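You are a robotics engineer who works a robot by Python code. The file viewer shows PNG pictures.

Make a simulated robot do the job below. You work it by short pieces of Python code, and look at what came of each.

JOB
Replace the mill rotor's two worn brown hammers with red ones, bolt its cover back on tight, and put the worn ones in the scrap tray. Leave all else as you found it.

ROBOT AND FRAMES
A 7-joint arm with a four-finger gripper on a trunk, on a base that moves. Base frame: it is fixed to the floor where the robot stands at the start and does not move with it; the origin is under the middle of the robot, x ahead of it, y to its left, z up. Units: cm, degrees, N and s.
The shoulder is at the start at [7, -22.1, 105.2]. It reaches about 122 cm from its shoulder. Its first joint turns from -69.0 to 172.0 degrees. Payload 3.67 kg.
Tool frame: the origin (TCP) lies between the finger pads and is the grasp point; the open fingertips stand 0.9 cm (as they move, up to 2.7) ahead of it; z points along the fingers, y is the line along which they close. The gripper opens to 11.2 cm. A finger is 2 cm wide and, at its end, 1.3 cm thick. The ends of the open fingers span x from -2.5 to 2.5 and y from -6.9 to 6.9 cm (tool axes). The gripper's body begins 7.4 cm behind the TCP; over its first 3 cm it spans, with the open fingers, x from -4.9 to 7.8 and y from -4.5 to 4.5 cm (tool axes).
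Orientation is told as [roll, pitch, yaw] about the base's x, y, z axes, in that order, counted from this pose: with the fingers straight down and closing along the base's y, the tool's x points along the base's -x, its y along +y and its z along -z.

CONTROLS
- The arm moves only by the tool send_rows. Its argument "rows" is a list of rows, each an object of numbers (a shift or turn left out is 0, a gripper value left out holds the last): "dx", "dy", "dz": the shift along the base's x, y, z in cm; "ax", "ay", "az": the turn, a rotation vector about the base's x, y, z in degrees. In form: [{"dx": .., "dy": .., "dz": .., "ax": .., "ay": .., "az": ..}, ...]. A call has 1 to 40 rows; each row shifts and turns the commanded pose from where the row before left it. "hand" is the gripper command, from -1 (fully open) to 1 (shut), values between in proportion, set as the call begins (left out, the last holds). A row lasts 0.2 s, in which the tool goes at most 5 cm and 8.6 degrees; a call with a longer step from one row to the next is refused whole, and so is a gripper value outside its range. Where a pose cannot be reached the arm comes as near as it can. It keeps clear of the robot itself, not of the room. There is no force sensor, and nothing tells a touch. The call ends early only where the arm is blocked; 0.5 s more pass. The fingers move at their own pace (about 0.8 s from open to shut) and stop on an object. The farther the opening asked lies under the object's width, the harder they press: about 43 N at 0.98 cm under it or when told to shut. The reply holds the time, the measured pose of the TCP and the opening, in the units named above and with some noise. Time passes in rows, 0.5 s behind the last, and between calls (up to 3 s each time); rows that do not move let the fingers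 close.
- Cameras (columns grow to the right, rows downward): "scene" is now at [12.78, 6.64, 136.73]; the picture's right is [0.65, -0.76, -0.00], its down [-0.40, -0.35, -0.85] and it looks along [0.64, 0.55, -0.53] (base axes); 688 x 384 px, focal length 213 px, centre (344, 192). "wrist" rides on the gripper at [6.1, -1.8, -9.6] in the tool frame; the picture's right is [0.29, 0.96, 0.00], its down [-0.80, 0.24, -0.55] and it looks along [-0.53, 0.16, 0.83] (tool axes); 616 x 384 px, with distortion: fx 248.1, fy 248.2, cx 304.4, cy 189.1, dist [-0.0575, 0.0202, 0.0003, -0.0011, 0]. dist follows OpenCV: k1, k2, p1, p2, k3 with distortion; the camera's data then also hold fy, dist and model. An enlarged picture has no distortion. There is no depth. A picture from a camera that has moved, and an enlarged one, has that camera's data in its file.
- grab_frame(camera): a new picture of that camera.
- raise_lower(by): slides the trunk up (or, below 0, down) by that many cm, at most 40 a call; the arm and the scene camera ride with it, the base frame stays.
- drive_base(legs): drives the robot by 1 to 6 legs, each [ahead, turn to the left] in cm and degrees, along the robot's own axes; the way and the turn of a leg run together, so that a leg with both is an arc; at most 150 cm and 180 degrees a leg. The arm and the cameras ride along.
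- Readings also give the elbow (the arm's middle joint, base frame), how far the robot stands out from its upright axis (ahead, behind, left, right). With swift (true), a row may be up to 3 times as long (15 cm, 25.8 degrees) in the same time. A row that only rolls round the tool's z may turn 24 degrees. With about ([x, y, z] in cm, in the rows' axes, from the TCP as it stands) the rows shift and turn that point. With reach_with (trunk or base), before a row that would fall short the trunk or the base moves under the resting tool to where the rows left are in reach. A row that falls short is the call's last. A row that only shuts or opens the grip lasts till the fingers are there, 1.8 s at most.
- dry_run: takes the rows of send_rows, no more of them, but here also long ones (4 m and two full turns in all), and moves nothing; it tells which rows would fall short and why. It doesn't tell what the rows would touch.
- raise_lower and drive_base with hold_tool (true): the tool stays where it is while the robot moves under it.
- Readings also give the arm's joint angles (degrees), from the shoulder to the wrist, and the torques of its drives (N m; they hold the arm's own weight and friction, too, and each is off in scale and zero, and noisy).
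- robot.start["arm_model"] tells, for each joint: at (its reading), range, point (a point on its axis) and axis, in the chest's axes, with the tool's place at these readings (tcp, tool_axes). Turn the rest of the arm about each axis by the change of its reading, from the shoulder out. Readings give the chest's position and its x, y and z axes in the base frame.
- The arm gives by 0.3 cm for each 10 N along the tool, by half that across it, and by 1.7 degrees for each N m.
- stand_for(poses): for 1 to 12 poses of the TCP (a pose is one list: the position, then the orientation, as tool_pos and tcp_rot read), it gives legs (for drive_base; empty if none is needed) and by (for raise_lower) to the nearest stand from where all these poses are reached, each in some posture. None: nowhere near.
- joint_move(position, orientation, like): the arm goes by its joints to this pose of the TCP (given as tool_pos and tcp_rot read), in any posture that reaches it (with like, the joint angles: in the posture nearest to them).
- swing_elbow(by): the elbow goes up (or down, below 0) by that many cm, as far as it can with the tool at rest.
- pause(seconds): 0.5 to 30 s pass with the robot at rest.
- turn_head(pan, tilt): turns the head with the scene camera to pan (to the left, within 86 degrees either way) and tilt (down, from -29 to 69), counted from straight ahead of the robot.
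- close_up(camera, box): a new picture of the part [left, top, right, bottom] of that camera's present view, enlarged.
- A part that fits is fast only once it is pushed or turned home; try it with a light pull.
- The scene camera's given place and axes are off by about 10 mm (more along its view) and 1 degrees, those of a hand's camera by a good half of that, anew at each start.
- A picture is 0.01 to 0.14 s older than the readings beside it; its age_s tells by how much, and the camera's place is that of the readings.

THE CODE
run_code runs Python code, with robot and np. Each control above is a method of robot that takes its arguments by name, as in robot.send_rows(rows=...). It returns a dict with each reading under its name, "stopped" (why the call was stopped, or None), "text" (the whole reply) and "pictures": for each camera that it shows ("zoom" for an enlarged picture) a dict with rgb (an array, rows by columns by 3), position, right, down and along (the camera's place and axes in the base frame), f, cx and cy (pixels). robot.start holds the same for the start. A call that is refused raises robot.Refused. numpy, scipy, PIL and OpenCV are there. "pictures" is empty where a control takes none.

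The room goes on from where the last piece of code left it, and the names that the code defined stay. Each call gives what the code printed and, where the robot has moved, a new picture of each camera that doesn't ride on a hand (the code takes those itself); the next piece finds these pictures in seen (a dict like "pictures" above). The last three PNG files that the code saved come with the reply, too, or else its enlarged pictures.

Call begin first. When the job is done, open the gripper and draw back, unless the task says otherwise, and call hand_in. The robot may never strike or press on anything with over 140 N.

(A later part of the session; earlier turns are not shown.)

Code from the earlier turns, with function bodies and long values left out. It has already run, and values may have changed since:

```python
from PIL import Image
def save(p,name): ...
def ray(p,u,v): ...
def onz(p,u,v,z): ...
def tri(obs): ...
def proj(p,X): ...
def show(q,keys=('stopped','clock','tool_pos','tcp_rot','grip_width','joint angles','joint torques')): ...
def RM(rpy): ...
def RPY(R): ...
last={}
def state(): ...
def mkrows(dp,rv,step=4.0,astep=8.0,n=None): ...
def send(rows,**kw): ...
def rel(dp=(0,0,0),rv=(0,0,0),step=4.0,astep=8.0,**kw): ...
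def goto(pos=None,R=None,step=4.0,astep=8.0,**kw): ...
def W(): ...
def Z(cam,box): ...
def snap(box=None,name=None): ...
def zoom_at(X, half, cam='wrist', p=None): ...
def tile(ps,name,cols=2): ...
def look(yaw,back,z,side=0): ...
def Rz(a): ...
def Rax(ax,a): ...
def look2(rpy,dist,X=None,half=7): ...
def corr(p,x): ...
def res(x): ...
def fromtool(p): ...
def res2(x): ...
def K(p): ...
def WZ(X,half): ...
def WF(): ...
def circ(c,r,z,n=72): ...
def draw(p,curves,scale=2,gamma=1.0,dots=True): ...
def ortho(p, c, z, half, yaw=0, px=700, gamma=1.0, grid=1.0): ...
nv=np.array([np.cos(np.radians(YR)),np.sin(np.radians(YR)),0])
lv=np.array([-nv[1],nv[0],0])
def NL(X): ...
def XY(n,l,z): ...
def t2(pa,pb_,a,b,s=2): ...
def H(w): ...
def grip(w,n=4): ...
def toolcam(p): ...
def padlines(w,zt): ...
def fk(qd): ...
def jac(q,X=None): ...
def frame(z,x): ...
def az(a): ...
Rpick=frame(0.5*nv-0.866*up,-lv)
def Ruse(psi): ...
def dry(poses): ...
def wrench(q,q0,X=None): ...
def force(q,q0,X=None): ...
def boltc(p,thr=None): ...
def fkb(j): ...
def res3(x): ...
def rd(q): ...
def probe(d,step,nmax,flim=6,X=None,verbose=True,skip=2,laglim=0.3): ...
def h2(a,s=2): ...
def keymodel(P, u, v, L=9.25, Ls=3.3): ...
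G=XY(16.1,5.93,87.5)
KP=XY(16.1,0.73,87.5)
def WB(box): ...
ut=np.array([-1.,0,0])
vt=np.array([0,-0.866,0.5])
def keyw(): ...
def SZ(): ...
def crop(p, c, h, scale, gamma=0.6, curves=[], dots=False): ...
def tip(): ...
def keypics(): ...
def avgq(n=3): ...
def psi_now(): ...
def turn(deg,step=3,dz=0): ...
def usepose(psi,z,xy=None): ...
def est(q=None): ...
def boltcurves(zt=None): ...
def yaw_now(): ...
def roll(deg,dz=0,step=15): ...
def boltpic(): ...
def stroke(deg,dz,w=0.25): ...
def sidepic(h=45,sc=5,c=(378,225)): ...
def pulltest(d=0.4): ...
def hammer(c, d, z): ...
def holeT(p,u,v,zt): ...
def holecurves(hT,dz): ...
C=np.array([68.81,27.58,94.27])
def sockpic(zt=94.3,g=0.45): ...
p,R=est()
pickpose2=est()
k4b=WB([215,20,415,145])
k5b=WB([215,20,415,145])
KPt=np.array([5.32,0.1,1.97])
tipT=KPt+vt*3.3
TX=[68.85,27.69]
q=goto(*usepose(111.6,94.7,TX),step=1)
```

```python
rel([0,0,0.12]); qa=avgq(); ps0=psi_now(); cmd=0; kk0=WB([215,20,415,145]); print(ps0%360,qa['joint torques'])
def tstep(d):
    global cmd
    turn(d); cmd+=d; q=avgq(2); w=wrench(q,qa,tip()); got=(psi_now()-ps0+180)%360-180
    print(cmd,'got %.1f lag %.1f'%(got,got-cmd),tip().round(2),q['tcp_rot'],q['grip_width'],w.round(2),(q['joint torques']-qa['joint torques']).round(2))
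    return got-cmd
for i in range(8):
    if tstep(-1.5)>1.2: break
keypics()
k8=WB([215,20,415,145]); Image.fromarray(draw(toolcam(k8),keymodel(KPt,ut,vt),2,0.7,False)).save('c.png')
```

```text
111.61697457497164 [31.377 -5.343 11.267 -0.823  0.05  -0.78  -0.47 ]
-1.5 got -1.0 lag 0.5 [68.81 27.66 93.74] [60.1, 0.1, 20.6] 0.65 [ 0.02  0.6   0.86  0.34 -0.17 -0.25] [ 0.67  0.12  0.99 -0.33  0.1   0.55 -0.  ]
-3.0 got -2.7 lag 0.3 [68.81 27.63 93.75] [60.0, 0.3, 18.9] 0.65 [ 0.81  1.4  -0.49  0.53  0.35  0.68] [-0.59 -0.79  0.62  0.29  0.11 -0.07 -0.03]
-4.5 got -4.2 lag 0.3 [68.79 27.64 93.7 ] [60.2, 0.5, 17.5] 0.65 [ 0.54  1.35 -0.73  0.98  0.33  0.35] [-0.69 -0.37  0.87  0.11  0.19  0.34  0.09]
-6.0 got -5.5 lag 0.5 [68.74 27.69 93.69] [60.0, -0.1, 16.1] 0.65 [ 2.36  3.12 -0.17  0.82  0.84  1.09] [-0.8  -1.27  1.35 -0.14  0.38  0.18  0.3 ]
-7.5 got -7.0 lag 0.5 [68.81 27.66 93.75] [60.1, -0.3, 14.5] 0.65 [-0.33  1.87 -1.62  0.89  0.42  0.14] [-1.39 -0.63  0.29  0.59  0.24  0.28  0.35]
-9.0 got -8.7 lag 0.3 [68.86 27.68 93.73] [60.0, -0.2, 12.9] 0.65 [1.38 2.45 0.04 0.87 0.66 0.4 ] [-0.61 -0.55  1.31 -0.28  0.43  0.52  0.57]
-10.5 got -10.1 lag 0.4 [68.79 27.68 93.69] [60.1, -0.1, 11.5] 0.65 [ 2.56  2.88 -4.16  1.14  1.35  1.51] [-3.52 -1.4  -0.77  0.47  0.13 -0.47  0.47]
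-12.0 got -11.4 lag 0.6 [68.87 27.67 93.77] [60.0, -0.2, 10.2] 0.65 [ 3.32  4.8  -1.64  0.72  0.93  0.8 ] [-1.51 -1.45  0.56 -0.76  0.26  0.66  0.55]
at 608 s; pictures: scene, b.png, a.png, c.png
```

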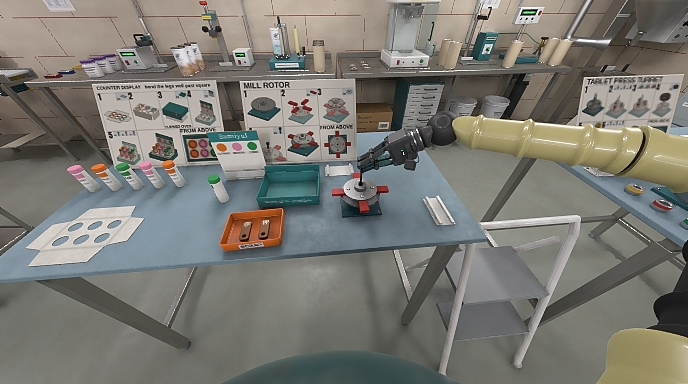

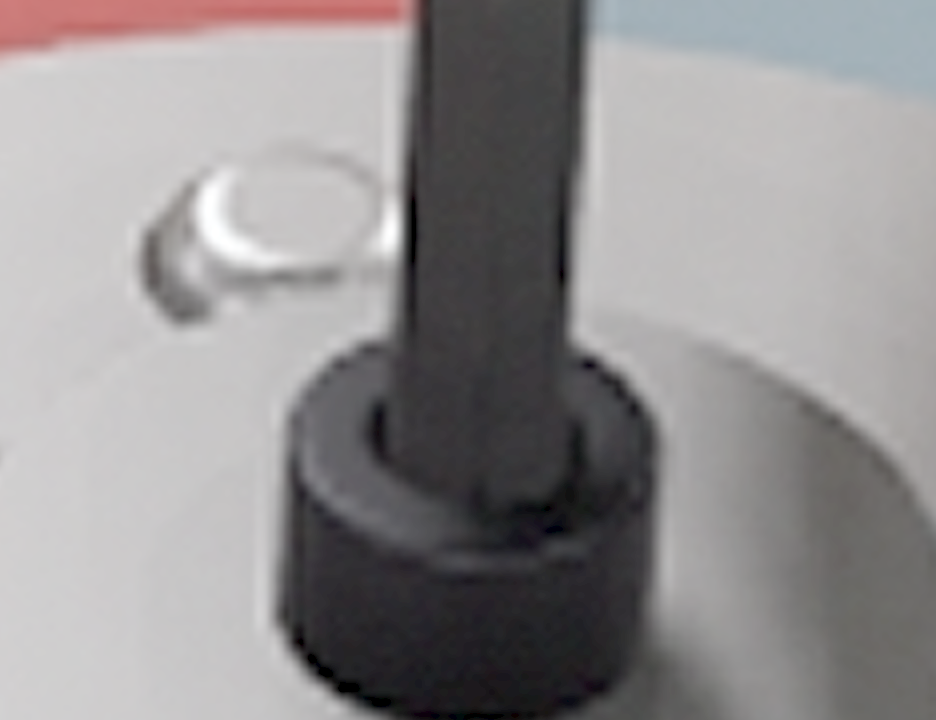

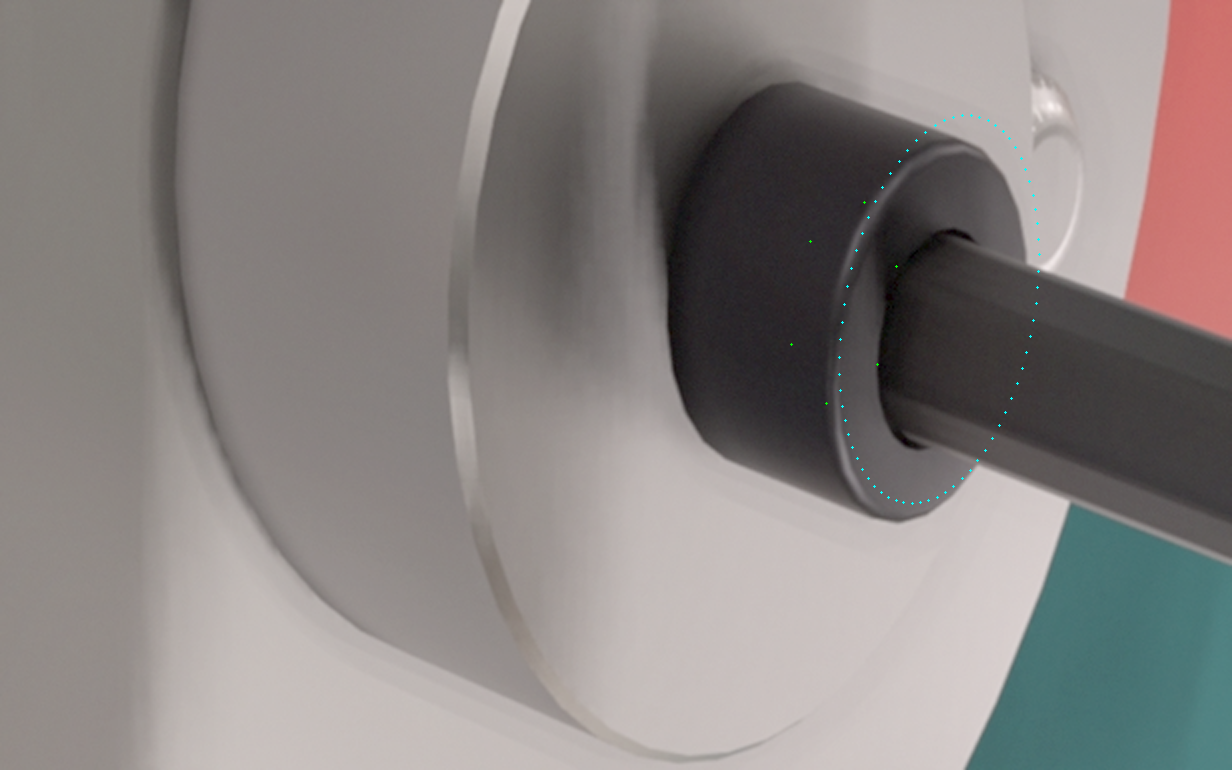

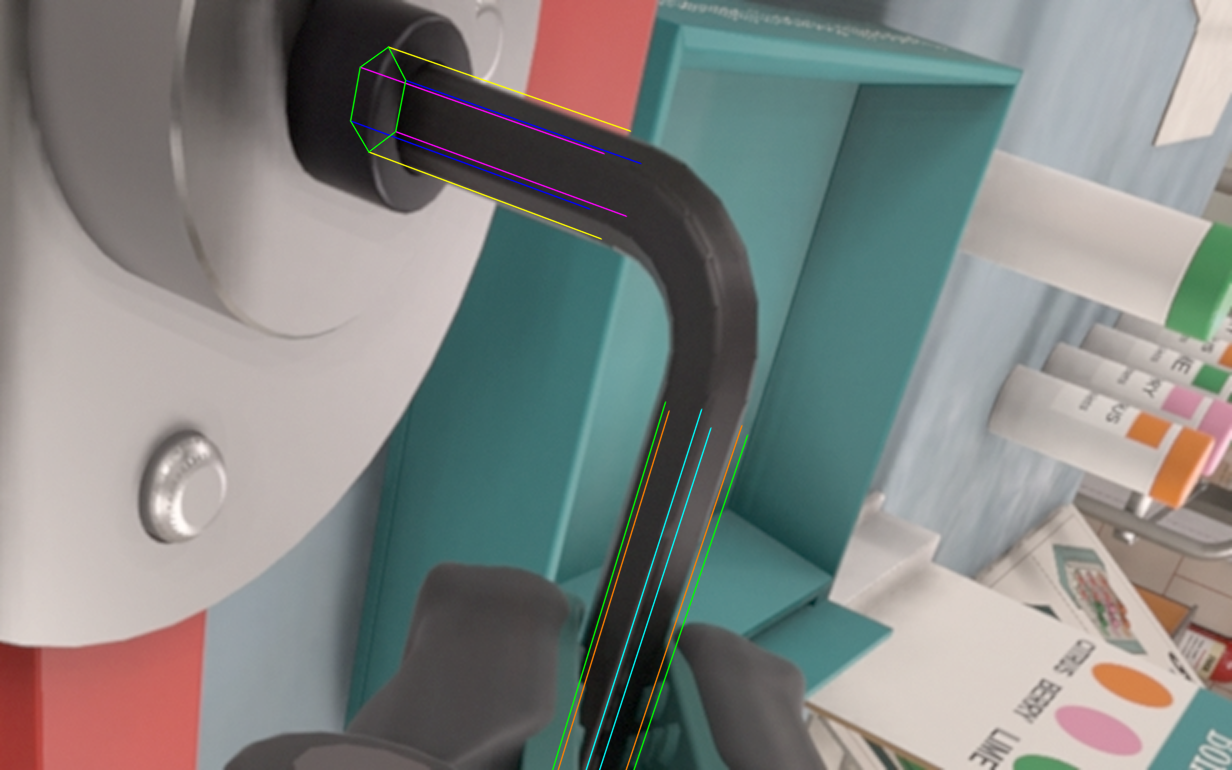

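```python
for i in range(5):
    if tstep(-1.5)>2.0: break
keypics()
k8=WB([215,20,415,145]); Image.fromarray(draw(toolcam(k8),keymodel(KPt,ut,vt),2,0.7,False)).save('c.png')
```

```text
-13.5 got -12.9 lag 0.6 [68.85 27.65 93.71] [60.3, -0.1, 8.8] 0.65 [ 2.19  4.78 -5.79  1.43  1.17  1.16] [-4.08 -1.88 -1.2   0.63  0.07  0.08  0.48]
-15.0 got -14.5 lag 0.5 [68.87 27.66 93.77] [59.9, -0.4, 7.1] 0.65 [ 4.59  6.14 -3.95  1.72  1.16  1.53] [-2.7  -1.89  0.42 -0.62  0.14  0.85  0.38]
-16.5 got -16.1 lag 0.4 [68.89 27.63 93.64] [60.5, -0.3, 5.6] 0.65 [ 6.15  4.68 -6.79  2.31  1.98  2.69] [-4.96 -1.68 -1.04 -0.32  0.08 -0.15  0.5 ]
-18.0 got -17.1 lag 0.9 [68.82 27.71 93.72] [60.1, -0.3, 4.5] 0.65 [ 5.93  7.26 -4.86  2.1   1.9   2.7 ] [-3.73 -2.67  0.26 -0.07  0.44  0.35  0.57]
-19.5 got -18.9 lag 0.6 [68.75 27.72 93.73] [60.2, -0.3, 2.7] 0.65 [ 7.41  7.39 -6.41  2.64  2.1   3.43] [-4.53 -2.68 -0.06 -0.21  0.22  0.28  0.42]
at 615 s; pictures: scene, b.png, a.png, c.png
```

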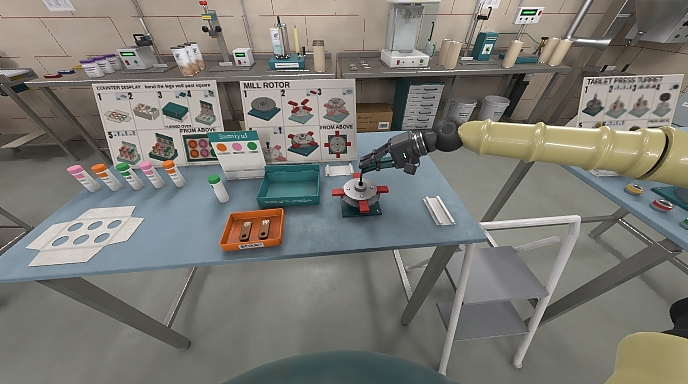

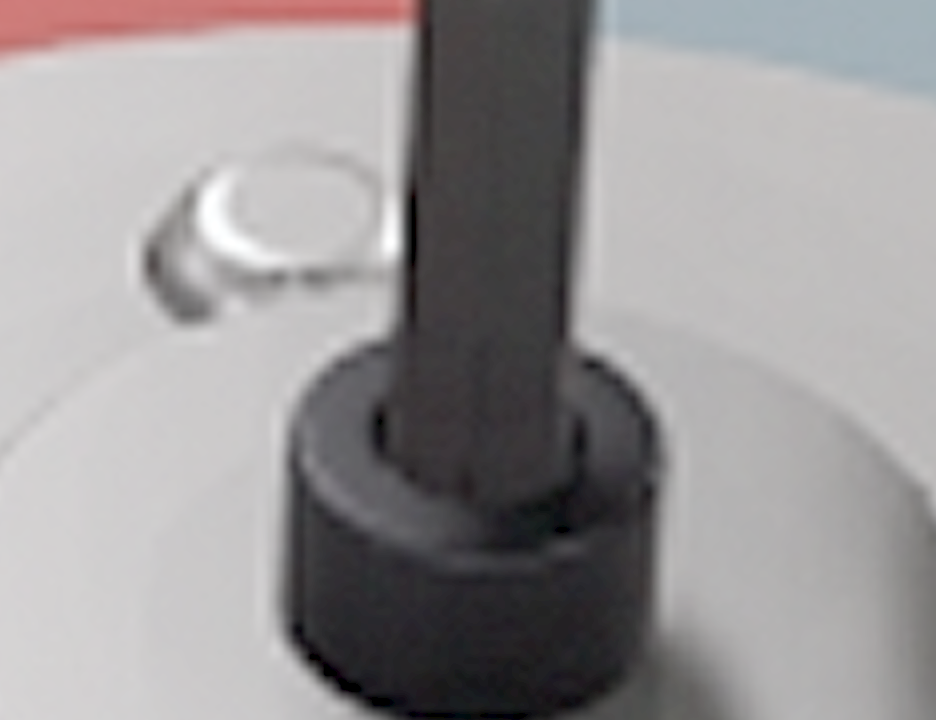

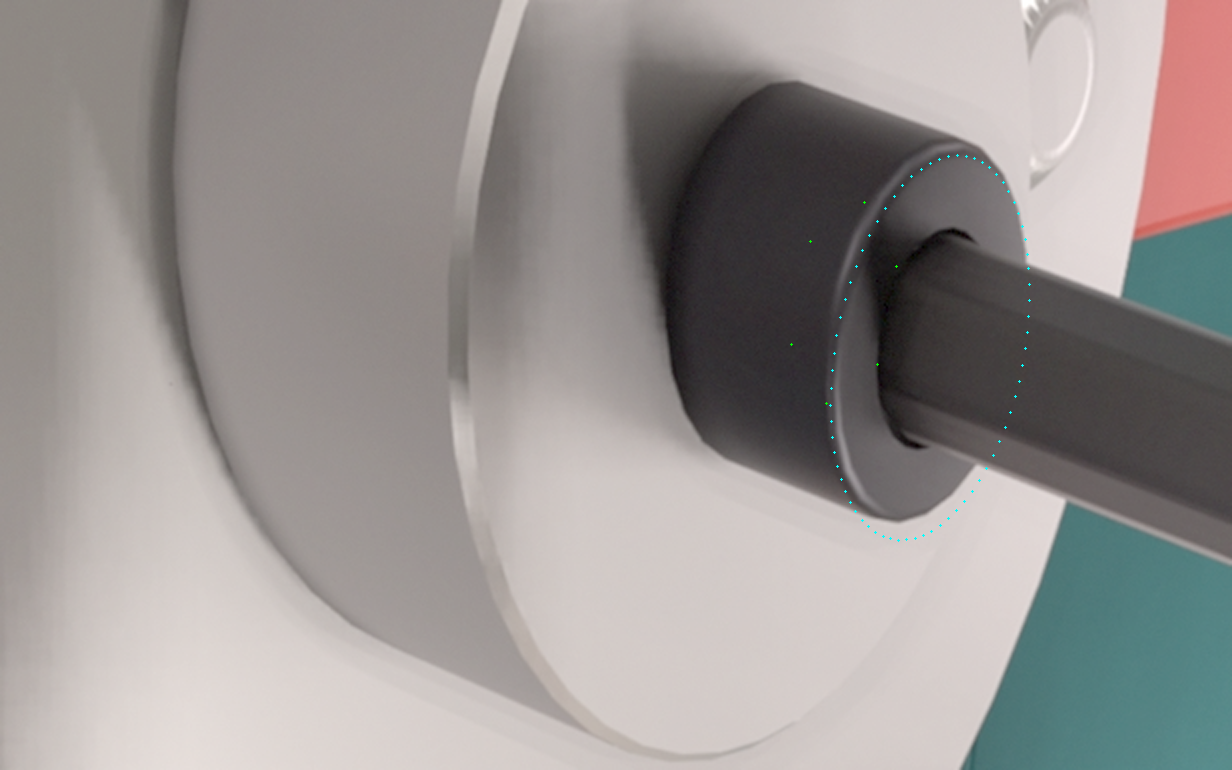

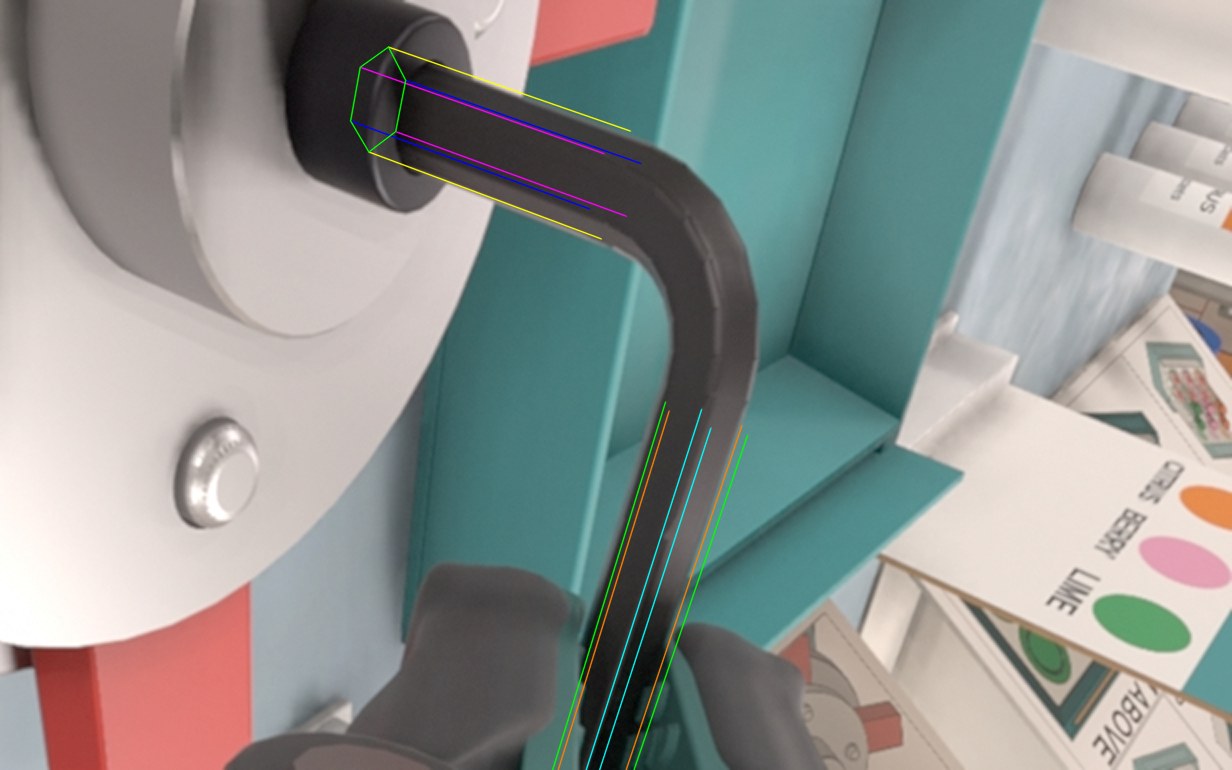

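```python
for i in range(10):
    l=tstep(-2.5); print('   ',last['joint angles'])
    if l>1.8: break
keypics()
k8=WB([215,20,415,145]); Image.fromarray(draw(toolcam(k8),keymodel(KPt,ut,vt),2,0.7,False)).save('c.png')
```

```text
-22.0 got -21.4 lag 0.6 [68.87 27.69 93.77] [60.2, -0.5, 0.2] 0.65 [ 8.66 11.55 -5.64  1.26  2.09  2.96] [-3.95 -4.01 -0.22 -0.98  0.32  0.63  0.66]
    [120.7, 64.9, 58.6, 122.4, -43.9, -26.5, 46.3]
-24.5 got -23.9 lag 0.6 [68.89 27.71 93.74] [60.3, -0.5, -2.3] 0.65 [11.6  11.93 -9.32  3.22  3.1   5.53] [-6.39 -4.31 -0.43 -0.03  0.22  0.21  0.58]
    [123.4, 64.9, 55.6, 123.7, -47.0, -23.9, 50.6]
-27.0 got -26.6 lag 0.4 [68.92 27.72 93.79] [60.3, -0.5, -5.0] 0.65 [15.35 13.27 -9.14  2.89  3.86  7.07] [-6.51 -4.91 -0.54 -0.74  0.37 -0.01  0.45]
    [126.0, 64.9, 52.8, 125.0, -51.0, -21.4, 55.9]
-29.5 got -29.0 lag 0.5 [68.86 27.7  93.72] [60.2, -0.4, -7.4] 0.65 [ 14.95  20.21 -10.17   1.89   3.53   5.79] [-6.67 -6.38 -0.38 -0.74  0.41  0.82  0.83]
    [129.5, 64.3, 48.8, 126.2, -54.5, -18.9, 61.1]
-32.0 got -31.4 lag 0.6 [68.88 27.72 93.74] [60.1, -0.6, -9.7] 0.65 [ 13.03  26.42 -12.03  -0.47   2.7    3.36] [-7.24 -7.94 -1.59 -0.68  0.34  0.48  0.82]
    [133.9, 63.1, 43.7, 127.5, -58.5, -15.5, 66.9]
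-34.5 got -33.8 lag 0.7 [68.82 27.7  93.73] [59.9, -0.6, -12.1] 0.65 [  9.8   31.74 -14.52  -1.56   1.63   1.1 ] [-7.9  -8.77 -1.75  0.22  0.35  0.41  0.77]
    [138.3, 61.3, 38.3, 128.7, -62.9, -12.2, 73.4]
-37.0 got -36.7 lag 0.3 [68.86 27.77 93.73] [60.1, -0.7, -15.0] 0.65 [  0.87  42.04 -20.1   -3.46  -2.98  -7.35] [-7.72 -9.29 -1.82 -0.61  0.07  0.5   0.59]
    [144.2, 58.0, 31.0, 130.1, -68.9, -6.9, 82.5]
-39.5 got -39.0 lag 0.5 [68.92 27.73 93.78] [60.2, -0.4, -17.4] 0.65 [-13.87  51.76 -31.87  -3.59 -10.52 -19.22] [-8.43 -8.88 -2.79 -0.81  0.22  0.57  0.61]
    [149.8, 52.4, 23.0, 131.1, -70.1, -0.2, 87.5]
-42.0 got -41.8 lag 0.2 [68.9  27.7  93.67] [60.4, -0.5, -20.2] 0.65 [-11.88  41.13 -36.08  -2.34 -11.04 -17.36] [-9.81 -7.76 -5.14 -0.74  0.01  0.14  0.56]
    [154.3, 44.4, 14.9, 132.5, -66.6, 9.0, 88.7]
-44.5 got -44.0 lag 0.5 [68.94 27.67 93.7 ] [60.3, -0.5, -22.4] 0.65 [ -2.95  29.94 -31.9   -1.33  -7.69 -11.28] [-9.78 -6.35 -5.34 -1.7   0.01  0.18  0.66]
    [156.3, 39.3, 11.1, 133.5, -63.1, 14.1, 89.1]
at 631 s; pictures: scene, b.png, a.png, c.png
```

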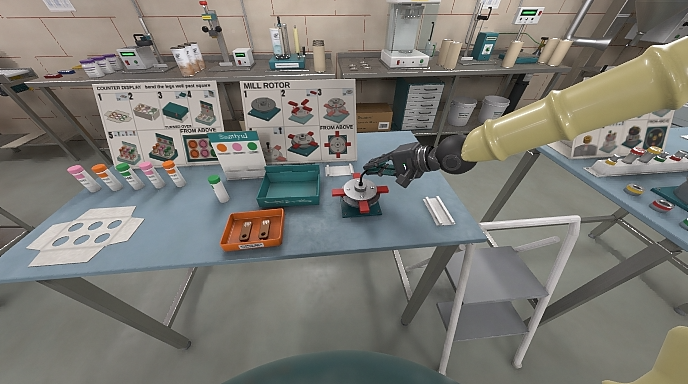

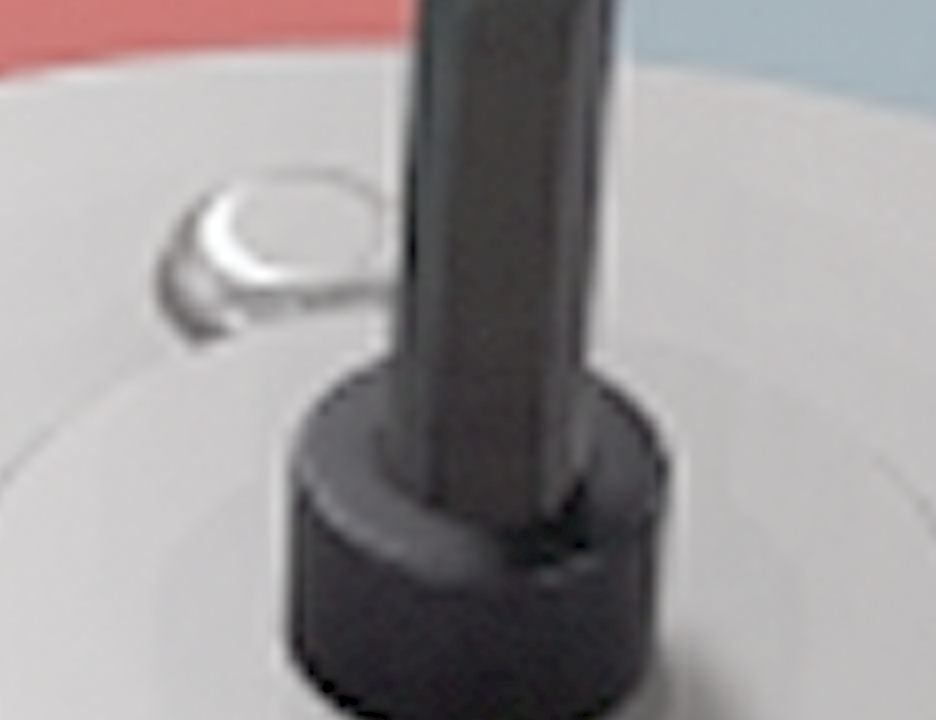

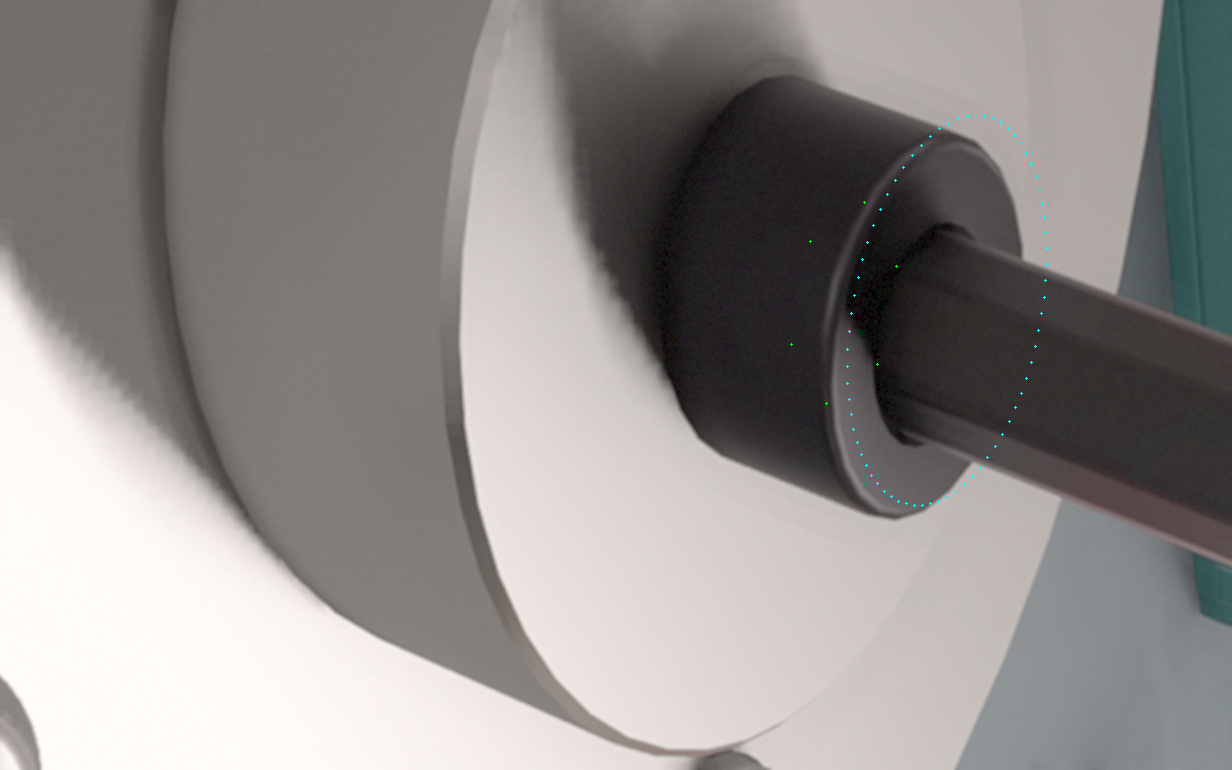

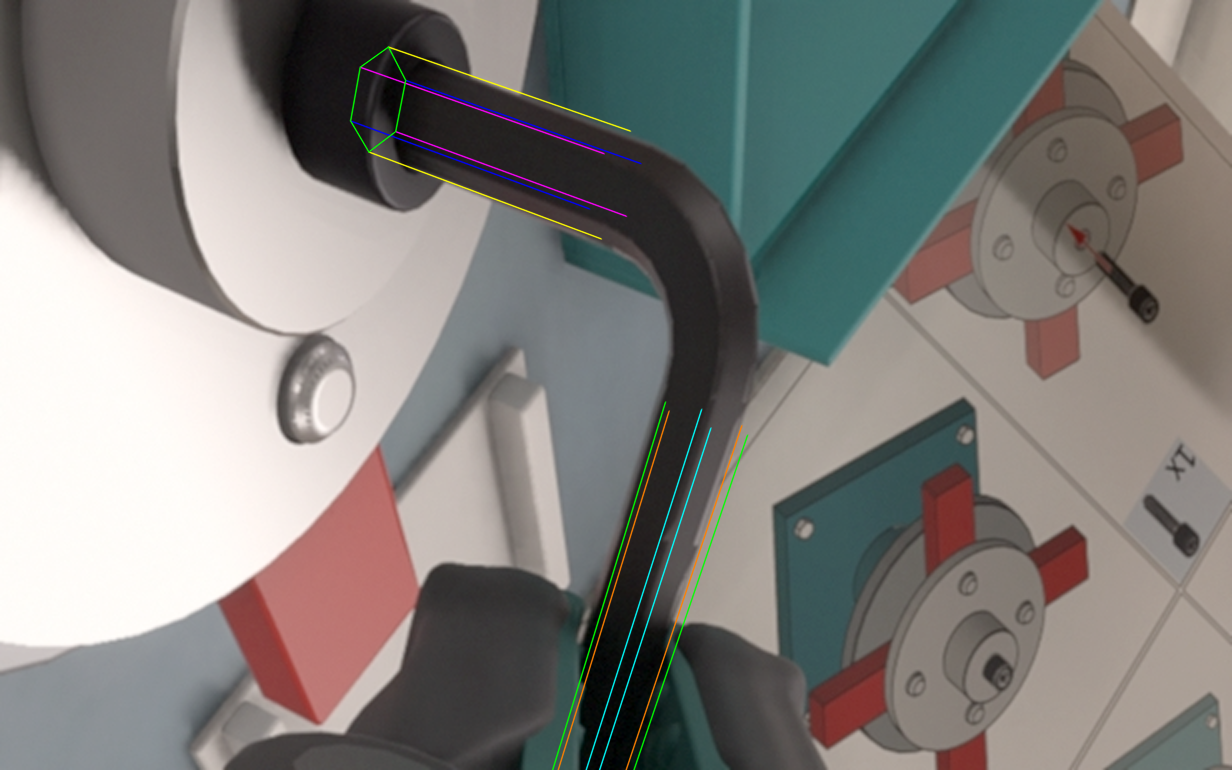

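```python
q1=avgq(6); print('loaded',q1['joint torques'],q1['tcp_rot'])
turn(2.5); q2=avgq(6); print('relaxed',q2['joint torques'],q2['tcp_rot'],psi_now()%360)
turn(2.0); q3=avgq(4); print('relaxed',q3['joint torques'],q3['tcp_rot'],psi_now()%360)
lg=probe([0,0,1],0.2,7,flim=8,X=tipT,laglim=0.4,skip=3)
rel([0,0,1.0]); q4=avgq(4); print('free',q4['joint torques'],q4['tcp_rot'])
turn(60,step=5); goto(*usepose(132,95.6,[68.8,27.7]),step=1); show(last)
k7=WB([180,0,283,64]); Image.fromarray(draw(k7,[circ(C,0.65,C[2])],2,0.55,True)).save('a.png')
Image.fromarray(ortho(k7,C,C[2],1.0,0,600,0.5,0)).save('b.png')
```

```text
loaded [ 21.768 -11.503   5.753  -2.582   0.013  -0.48    0.128] [60.4, -0.3, -22.4]
relaxed [ 24.438 -13.328   9.123  -2.127  -0.23    0.988  -0.22 ] [60.2, -0.1, -20.5] 69.44966217513814
relaxed [ 24.527 -14.348   9.803  -2.005  -0.077   1.192  -0.273] [59.9, 0.2, -18.3] 71.69263951395257
0 [73.35 24.32 97.99] [73.34, 24.29, 97.92] [59.9, -0.1, -18.3] lag 0.00 F [0. 0. 0.]
1 [73.38 24.33 98.04] [73.47, 24.49, 98.01] [59.9, -0.1, -18.3] lag 0.00 F [0. 0. 0.]
2 [73.44 24.43 98.23] [73.43, 24.41, 98.25] [60.0, 0.2, -18.2] lag 0.00 F [0. 0. 0.]
3 [73.22 24.37 98.49] [73.16, 24.44, 98.52] [59.8, 0.1, -18.2] lag -0.06 F [ 1.6  0.5 -0.8]
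4 [73.2  24.34 98.58] [73.22, 24.31, 98.52] [59.7, 0.1, -18.2] lag 0.05 F [ 1.8  1.5 -0.7]
5 [73.28 24.32 98.93] [73.38, 24.36, 98.98] [59.8, 0.1, -18.2] lag -0.10 F [ 0.9  4.1 -2.2]
6 [73.19 24.27 99.15] [73.23, 24.18, 99.09] [59.8, 0.1, -18.2] lag -0.12 F [ 2.   2.9 -1.7]
free [ 25.738 -14.438  11.25   -4.537  -0.018   2.097  -0.268] [59.8, 0.1, -18.2]
{'stopped': None, 'clock': 650.6, 'tool_pos': [73.94, 29.87, 99.87], 'tcp_rot': [59.8, -0.1, 41.8], 'grip_width': 0.65, 'joint angles': [106.3, 51.9, 75.0, 101.8, -21.8, -66.3, 9.5], 'joint torques': [40.3, -2.25, 14.87, -2.84, 0.98, 0.06, -0.32]}
at 651 s; pictures: scene, a.png, b.png
```

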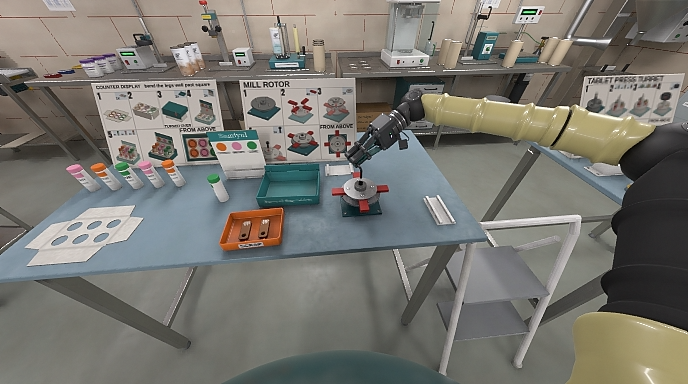

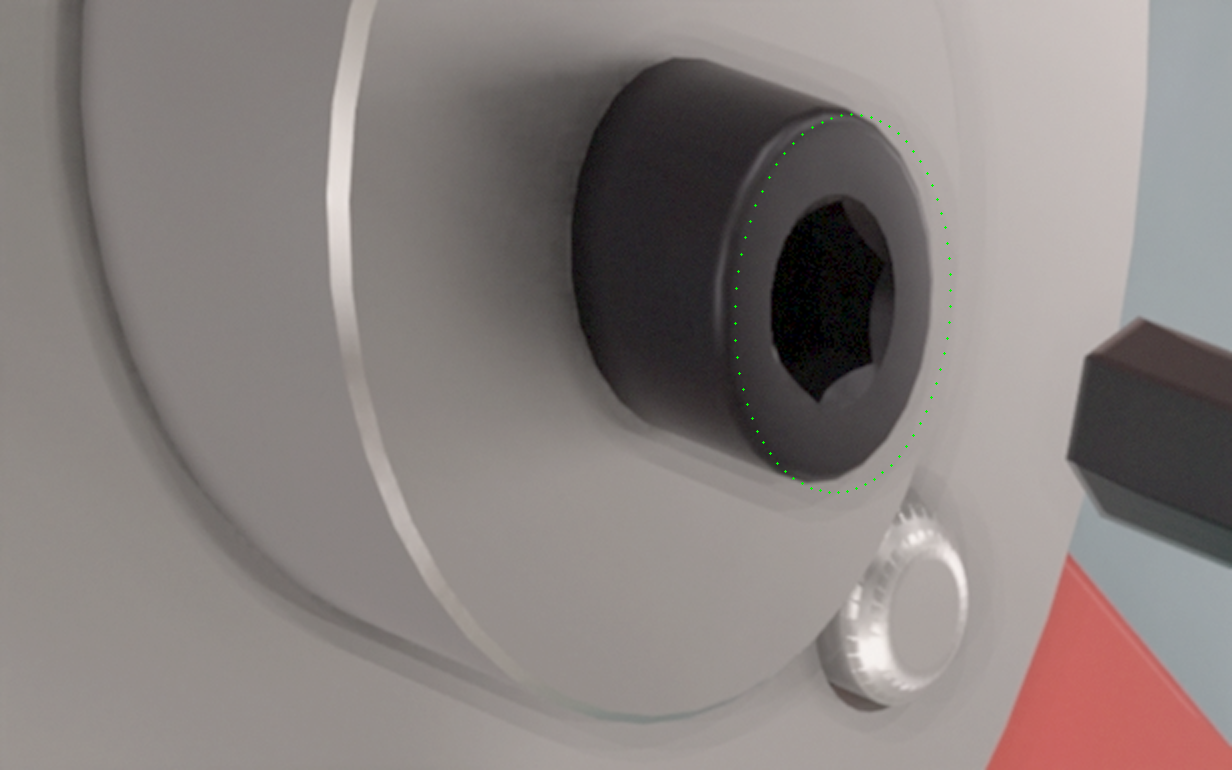

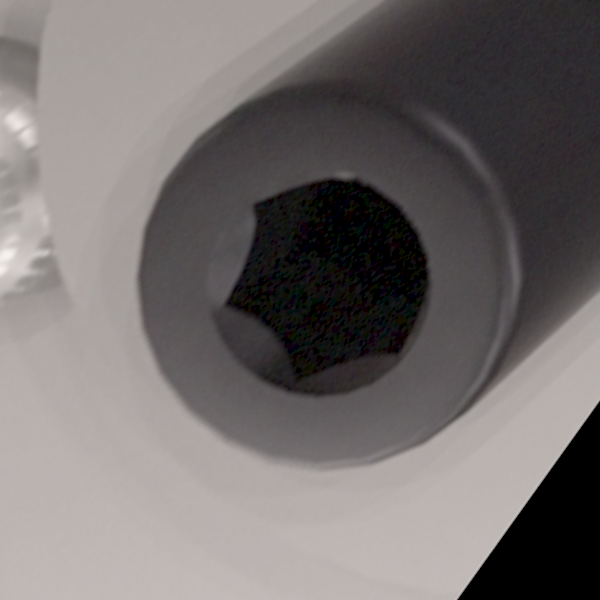

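```python
goto(*usepose(134,94.65,[68.78,27.72]),step=0.6); rd(robot.pause(seconds=0.5)); print(tip(),psi_now()%360); keypics()
```

```text
[68.798 27.603 94.682] 134.1130981416179
at 652 s; pictures: scene, b.png, a.png
```

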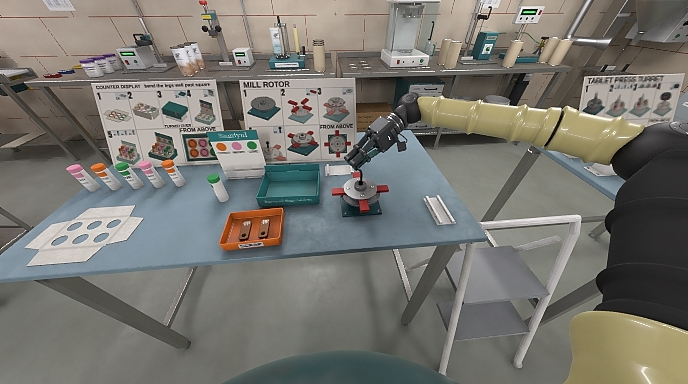

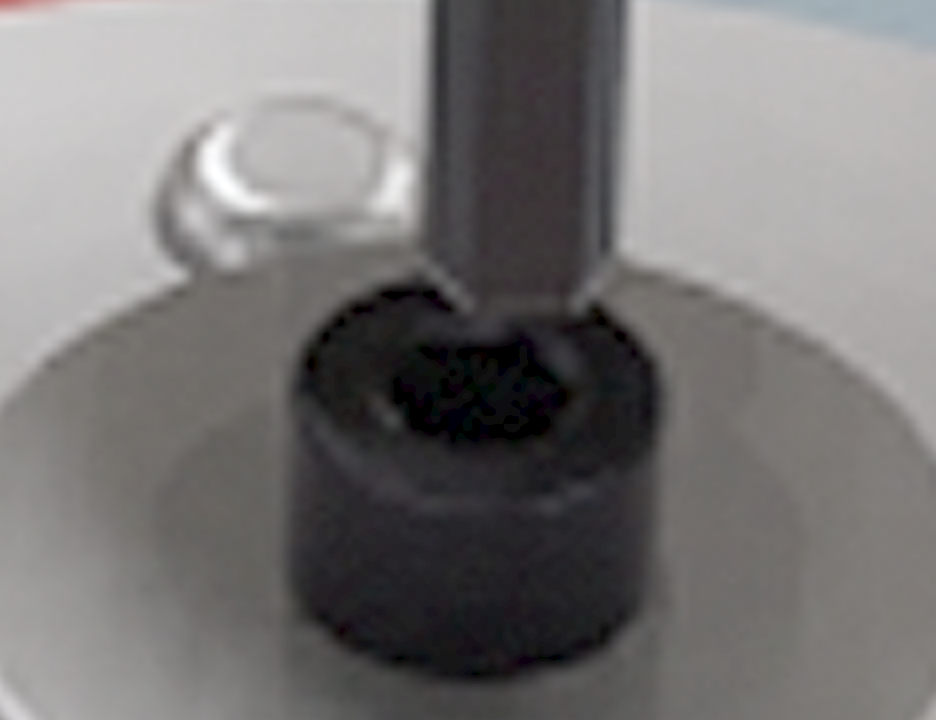

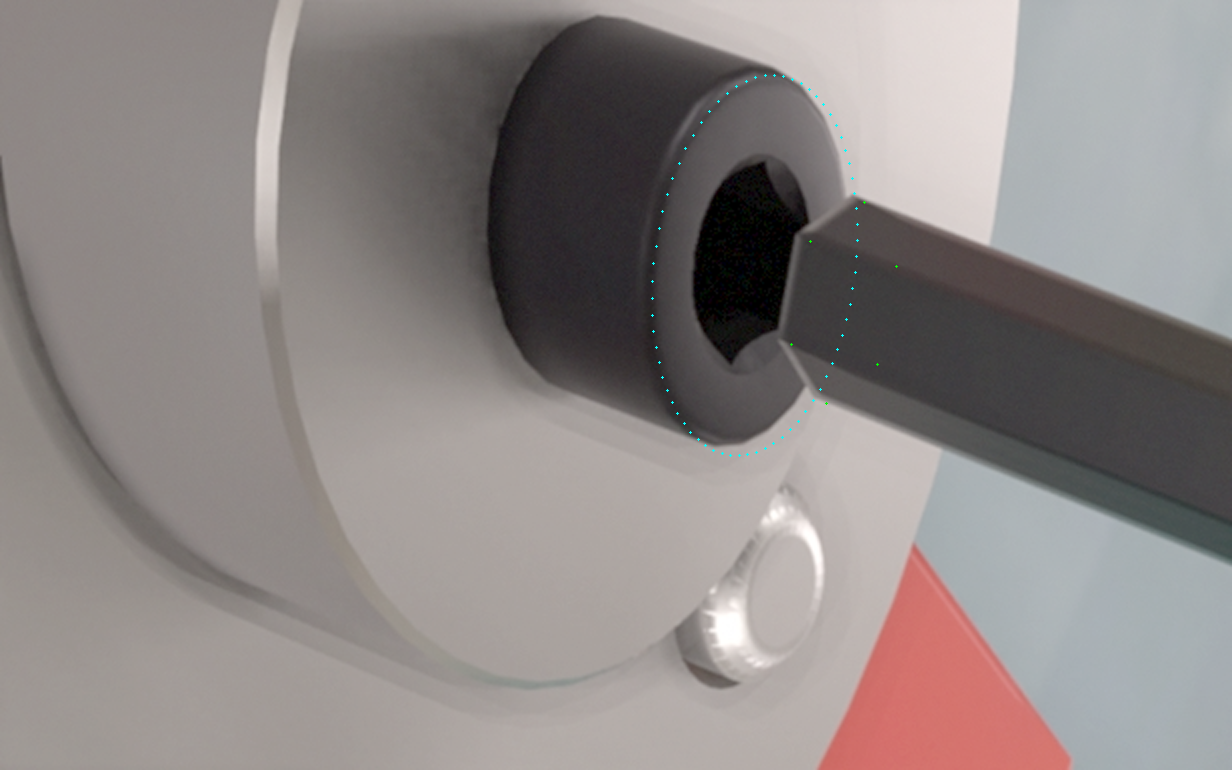

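```python
rel([-0.10,0.089,-0.05]); rd(robot.pause(seconds=0.5)); print(tip())
lg=probe([0,0,-1],0.12,11,flim=6,X=tipT,laglim=0.28)
print(tip()); keypics()
```

```text
[68.696 27.76  94.651]
0 [73.76 30.19 98.59] [73.7, 30.18, 98.61] [59.8, 0.4, 44.1] lag 0.00 F [0. 0. 0.]
1 [73.82 30.29 98.51] [73.73, 30.23, 98.58] [59.8, 0.4, 44.1] lag 0.00 F [0. 0. 0.]
2 [73.82 30.27 98.42] [73.82, 30.31, 98.49] [59.8, 0.4, 44.1] lag 0.04 F [ 0.6 -0.8  1.9]
3 [73.9  30.26 98.37] [73.95, 30.32, 98.43] [60.0, 0.4, 44.2] lag 0.10 F [ 1.6 -0.9  0.3]
4 [73.9  30.24 98.29] [73.9, 30.32, 98.41] [60.0, 0.5, 44.2] lag 0.14 F [-0.4  0.6 -2.7]
5 [73.78 30.24 98.06] [73.87, 30.15, 98.08] [59.9, 0.7, 44.2] lag 0.04 F [ 1.1 -0.1  0.5]
6 [73.75 30.19 97.96] [73.82, 30.18, 98.0] [59.9, 0.2, 44.3] lag 0.05 F [1.  0.9 0.1]
7 [73.84 30.2  97.97] [73.76, 30.09, 97.98] [60.1, 0.5, 44.3] lag 0.18 F [ 3.7  2.8 -0.9]
8 [73.79 30.24 97.94] [73.76, 30.09, 97.97] [60.1, 0.5, 44.3] lag 0.27 F [ 0.6  0.9 -2.5]
9 [73.77 30.25 97.95] [73.77, 30.08, 97.96] [60.1, 0.6, 44.3] lag 0.40 F [ 0.5  0.5 -5.6]
[68.703 27.762 93.809]
at 658 s; pictures: scene, b.png, a.png
```

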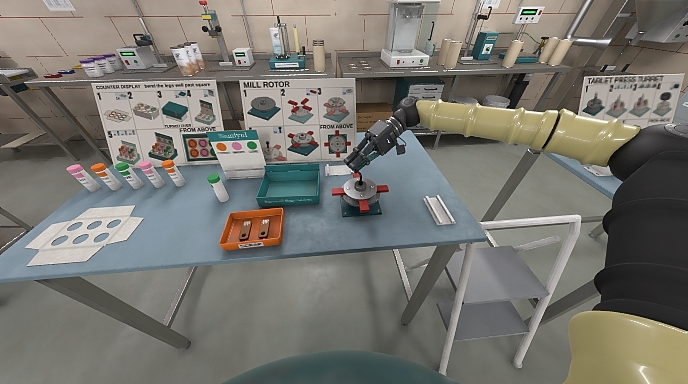

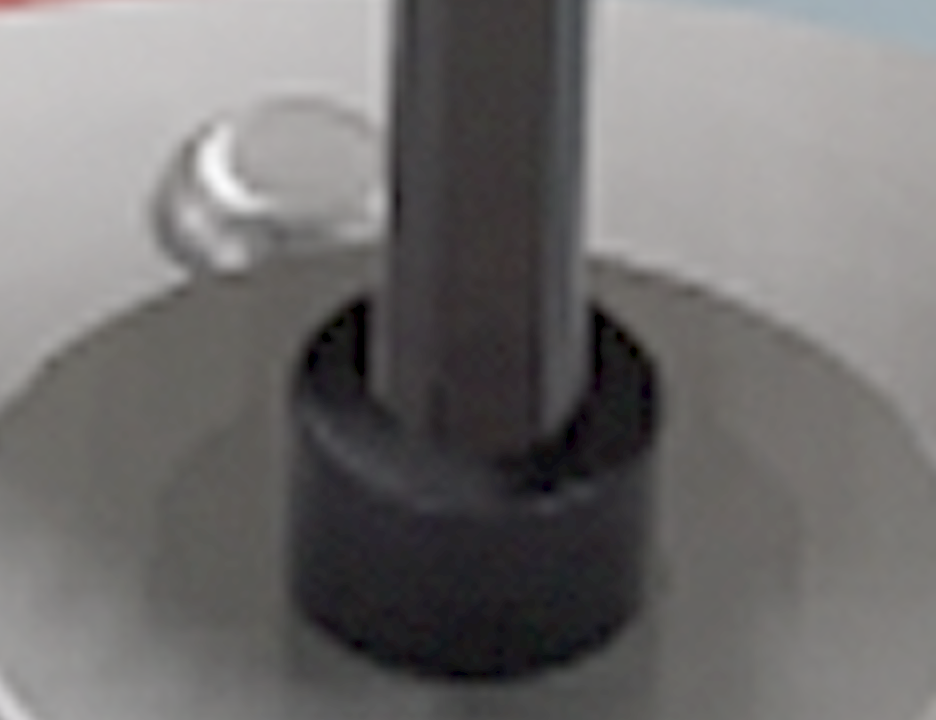

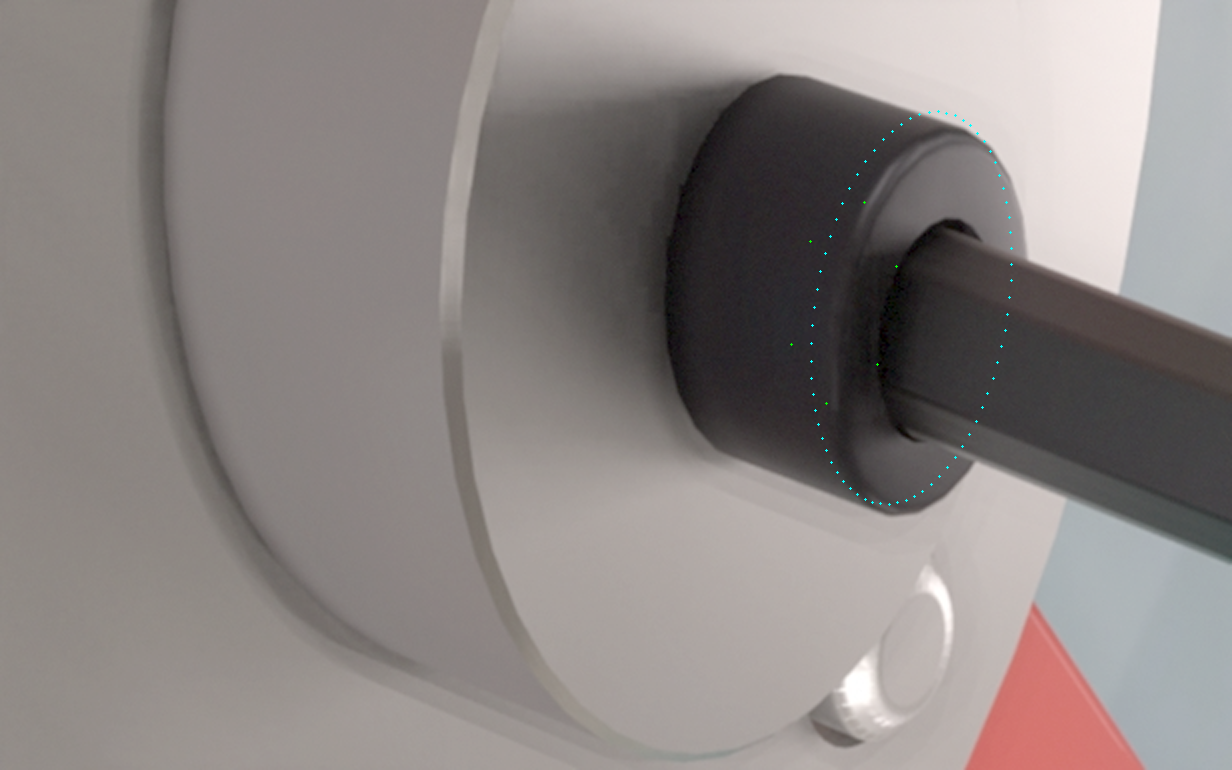

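```python
rel([0,0,0.25]); qa=avgq(4); ps0=psi_now(); cmd=0; print(ps0%360,qa['joint torques'],qa['tcp_rot'])
def tstep(d):
    global cmd
    turn(d); cmd+=d; q=avgq(4); got=(psi_now()-ps0+180)%360-180
    print(cmd,'got %.1f lag %.1f'%(got,got-cmd),tip().round(2),q['tcp_rot'],q['grip_width'],q['joint torques'].round(2))
    return got-cmd,q['joint torques'][6]
for i in range(14):
    l,t7=tstep(-2.5)
    if l>1.6 or t7>0.6: break
keypics()
k8=WB([215,20,415,145]); Image.fromarray(draw(toolcam(k8),keymodel(KPt,ut,vt),2,0.7,False)).save('c.png')
```

```text
134.28879432493088 [40.812 -2.868 15.003 -2.905  0.748  0.8   -0.345] [60.1, 0.4, 44.3]
-2.5 got -2.4 lag 0.1 [68.74 27.77 93.85] [60.0, 0.5, 41.9] 0.65 [40.57 -3.28 15.05 -2.58  0.91  0.85 -0.34]
-5.0 got -5.0 lag -0.0 [68.79 27.72 93.65] [59.9, 0.5, 39.3] 0.65 [39.95 -3.46 15.29 -2.68  0.88  0.87 -0.38]
-7.5 got -7.2 lag 0.3 [68.71 27.81 93.7 ] [60.1, -0.1, 37.1] 0.65 [38.58 -2.45 14.06 -2.57  0.81  0.59  0.3 ]
-10.0 got -9.9 lag 0.1 [68.76 27.73 93.62] [59.9, 0.2, 34.4] 0.65 [38.52 -2.32 14.39 -3.65  0.7   1.31  0.24]
-12.5 got -12.2 lag 0.3 [68.7  27.75 93.65] [60.2, 0.1, 32.1] 0.65 [36.37 -1.94 12.9  -2.94  0.49  0.07  0.3 ]
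-15.0 got -14.9 lag 0.1 [68.73 27.78 93.61] [60.1, -0.1, 29.4] 0.65 [37.22 -1.88 13.59 -4.05  0.53  0.99  0.31]
-17.5 got -17.2 lag 0.3 [68.7  27.82 93.58] [59.9, 0.1, 27.0] 0.65 [36.43 -2.18 13.93 -4.39  0.53  1.31  0.35]
-20.0 got -19.7 lag 0.3 [68.78 27.79 93.7 ] [60.3, 0.0, 24.6] 0.65 [35.2  -2.73 13.64 -3.02  0.71  0.6   0.29]
-22.5 got -22.5 lag -0.0 [68.79 27.75 93.63] [60.2, -0.1, 21.8] 0.65 [33.13 -2.94 12.84 -2.48  0.6   0.08  0.36]
-25.0 got -24.9 lag 0.1 [68.78 27.84 93.73] [60.1, -0.3, 19.4] 0.65 [33.77 -3.72 13.17 -3.22  0.58  0.62  0.4 ]
-27.5 got -27.2 lag 0.3 [68.82 27.79 93.76] [60.2, -0.4, 17.0] 0.65 [32.59 -3.25 12.79 -3.72  0.47  0.7   0.32]
-30.0 got -29.8 lag 0.2 [68.84 27.83 93.79] [60.2, -0.4, 14.5] 0.65 [32.17 -4.24 13.12 -3.44  0.5   0.82  0.42]
-32.5 got -32.3 lag 0.2 [68.88 27.8  93.73] [60.2, 0.0, 12.0] 0.65 [30.58 -4.06 11.45 -3.07  0.31 -0.09  0.39]
-35.0 got -34.6 lag 0.4 [68.8  27.85 93.71] [60.4, -0.1, 9.7] 0.65 [30.38 -5.18 12.23 -3.11  0.37  0.45  0.36]
at 697 s; pictures: scene, b.png, a.png, c.png
```

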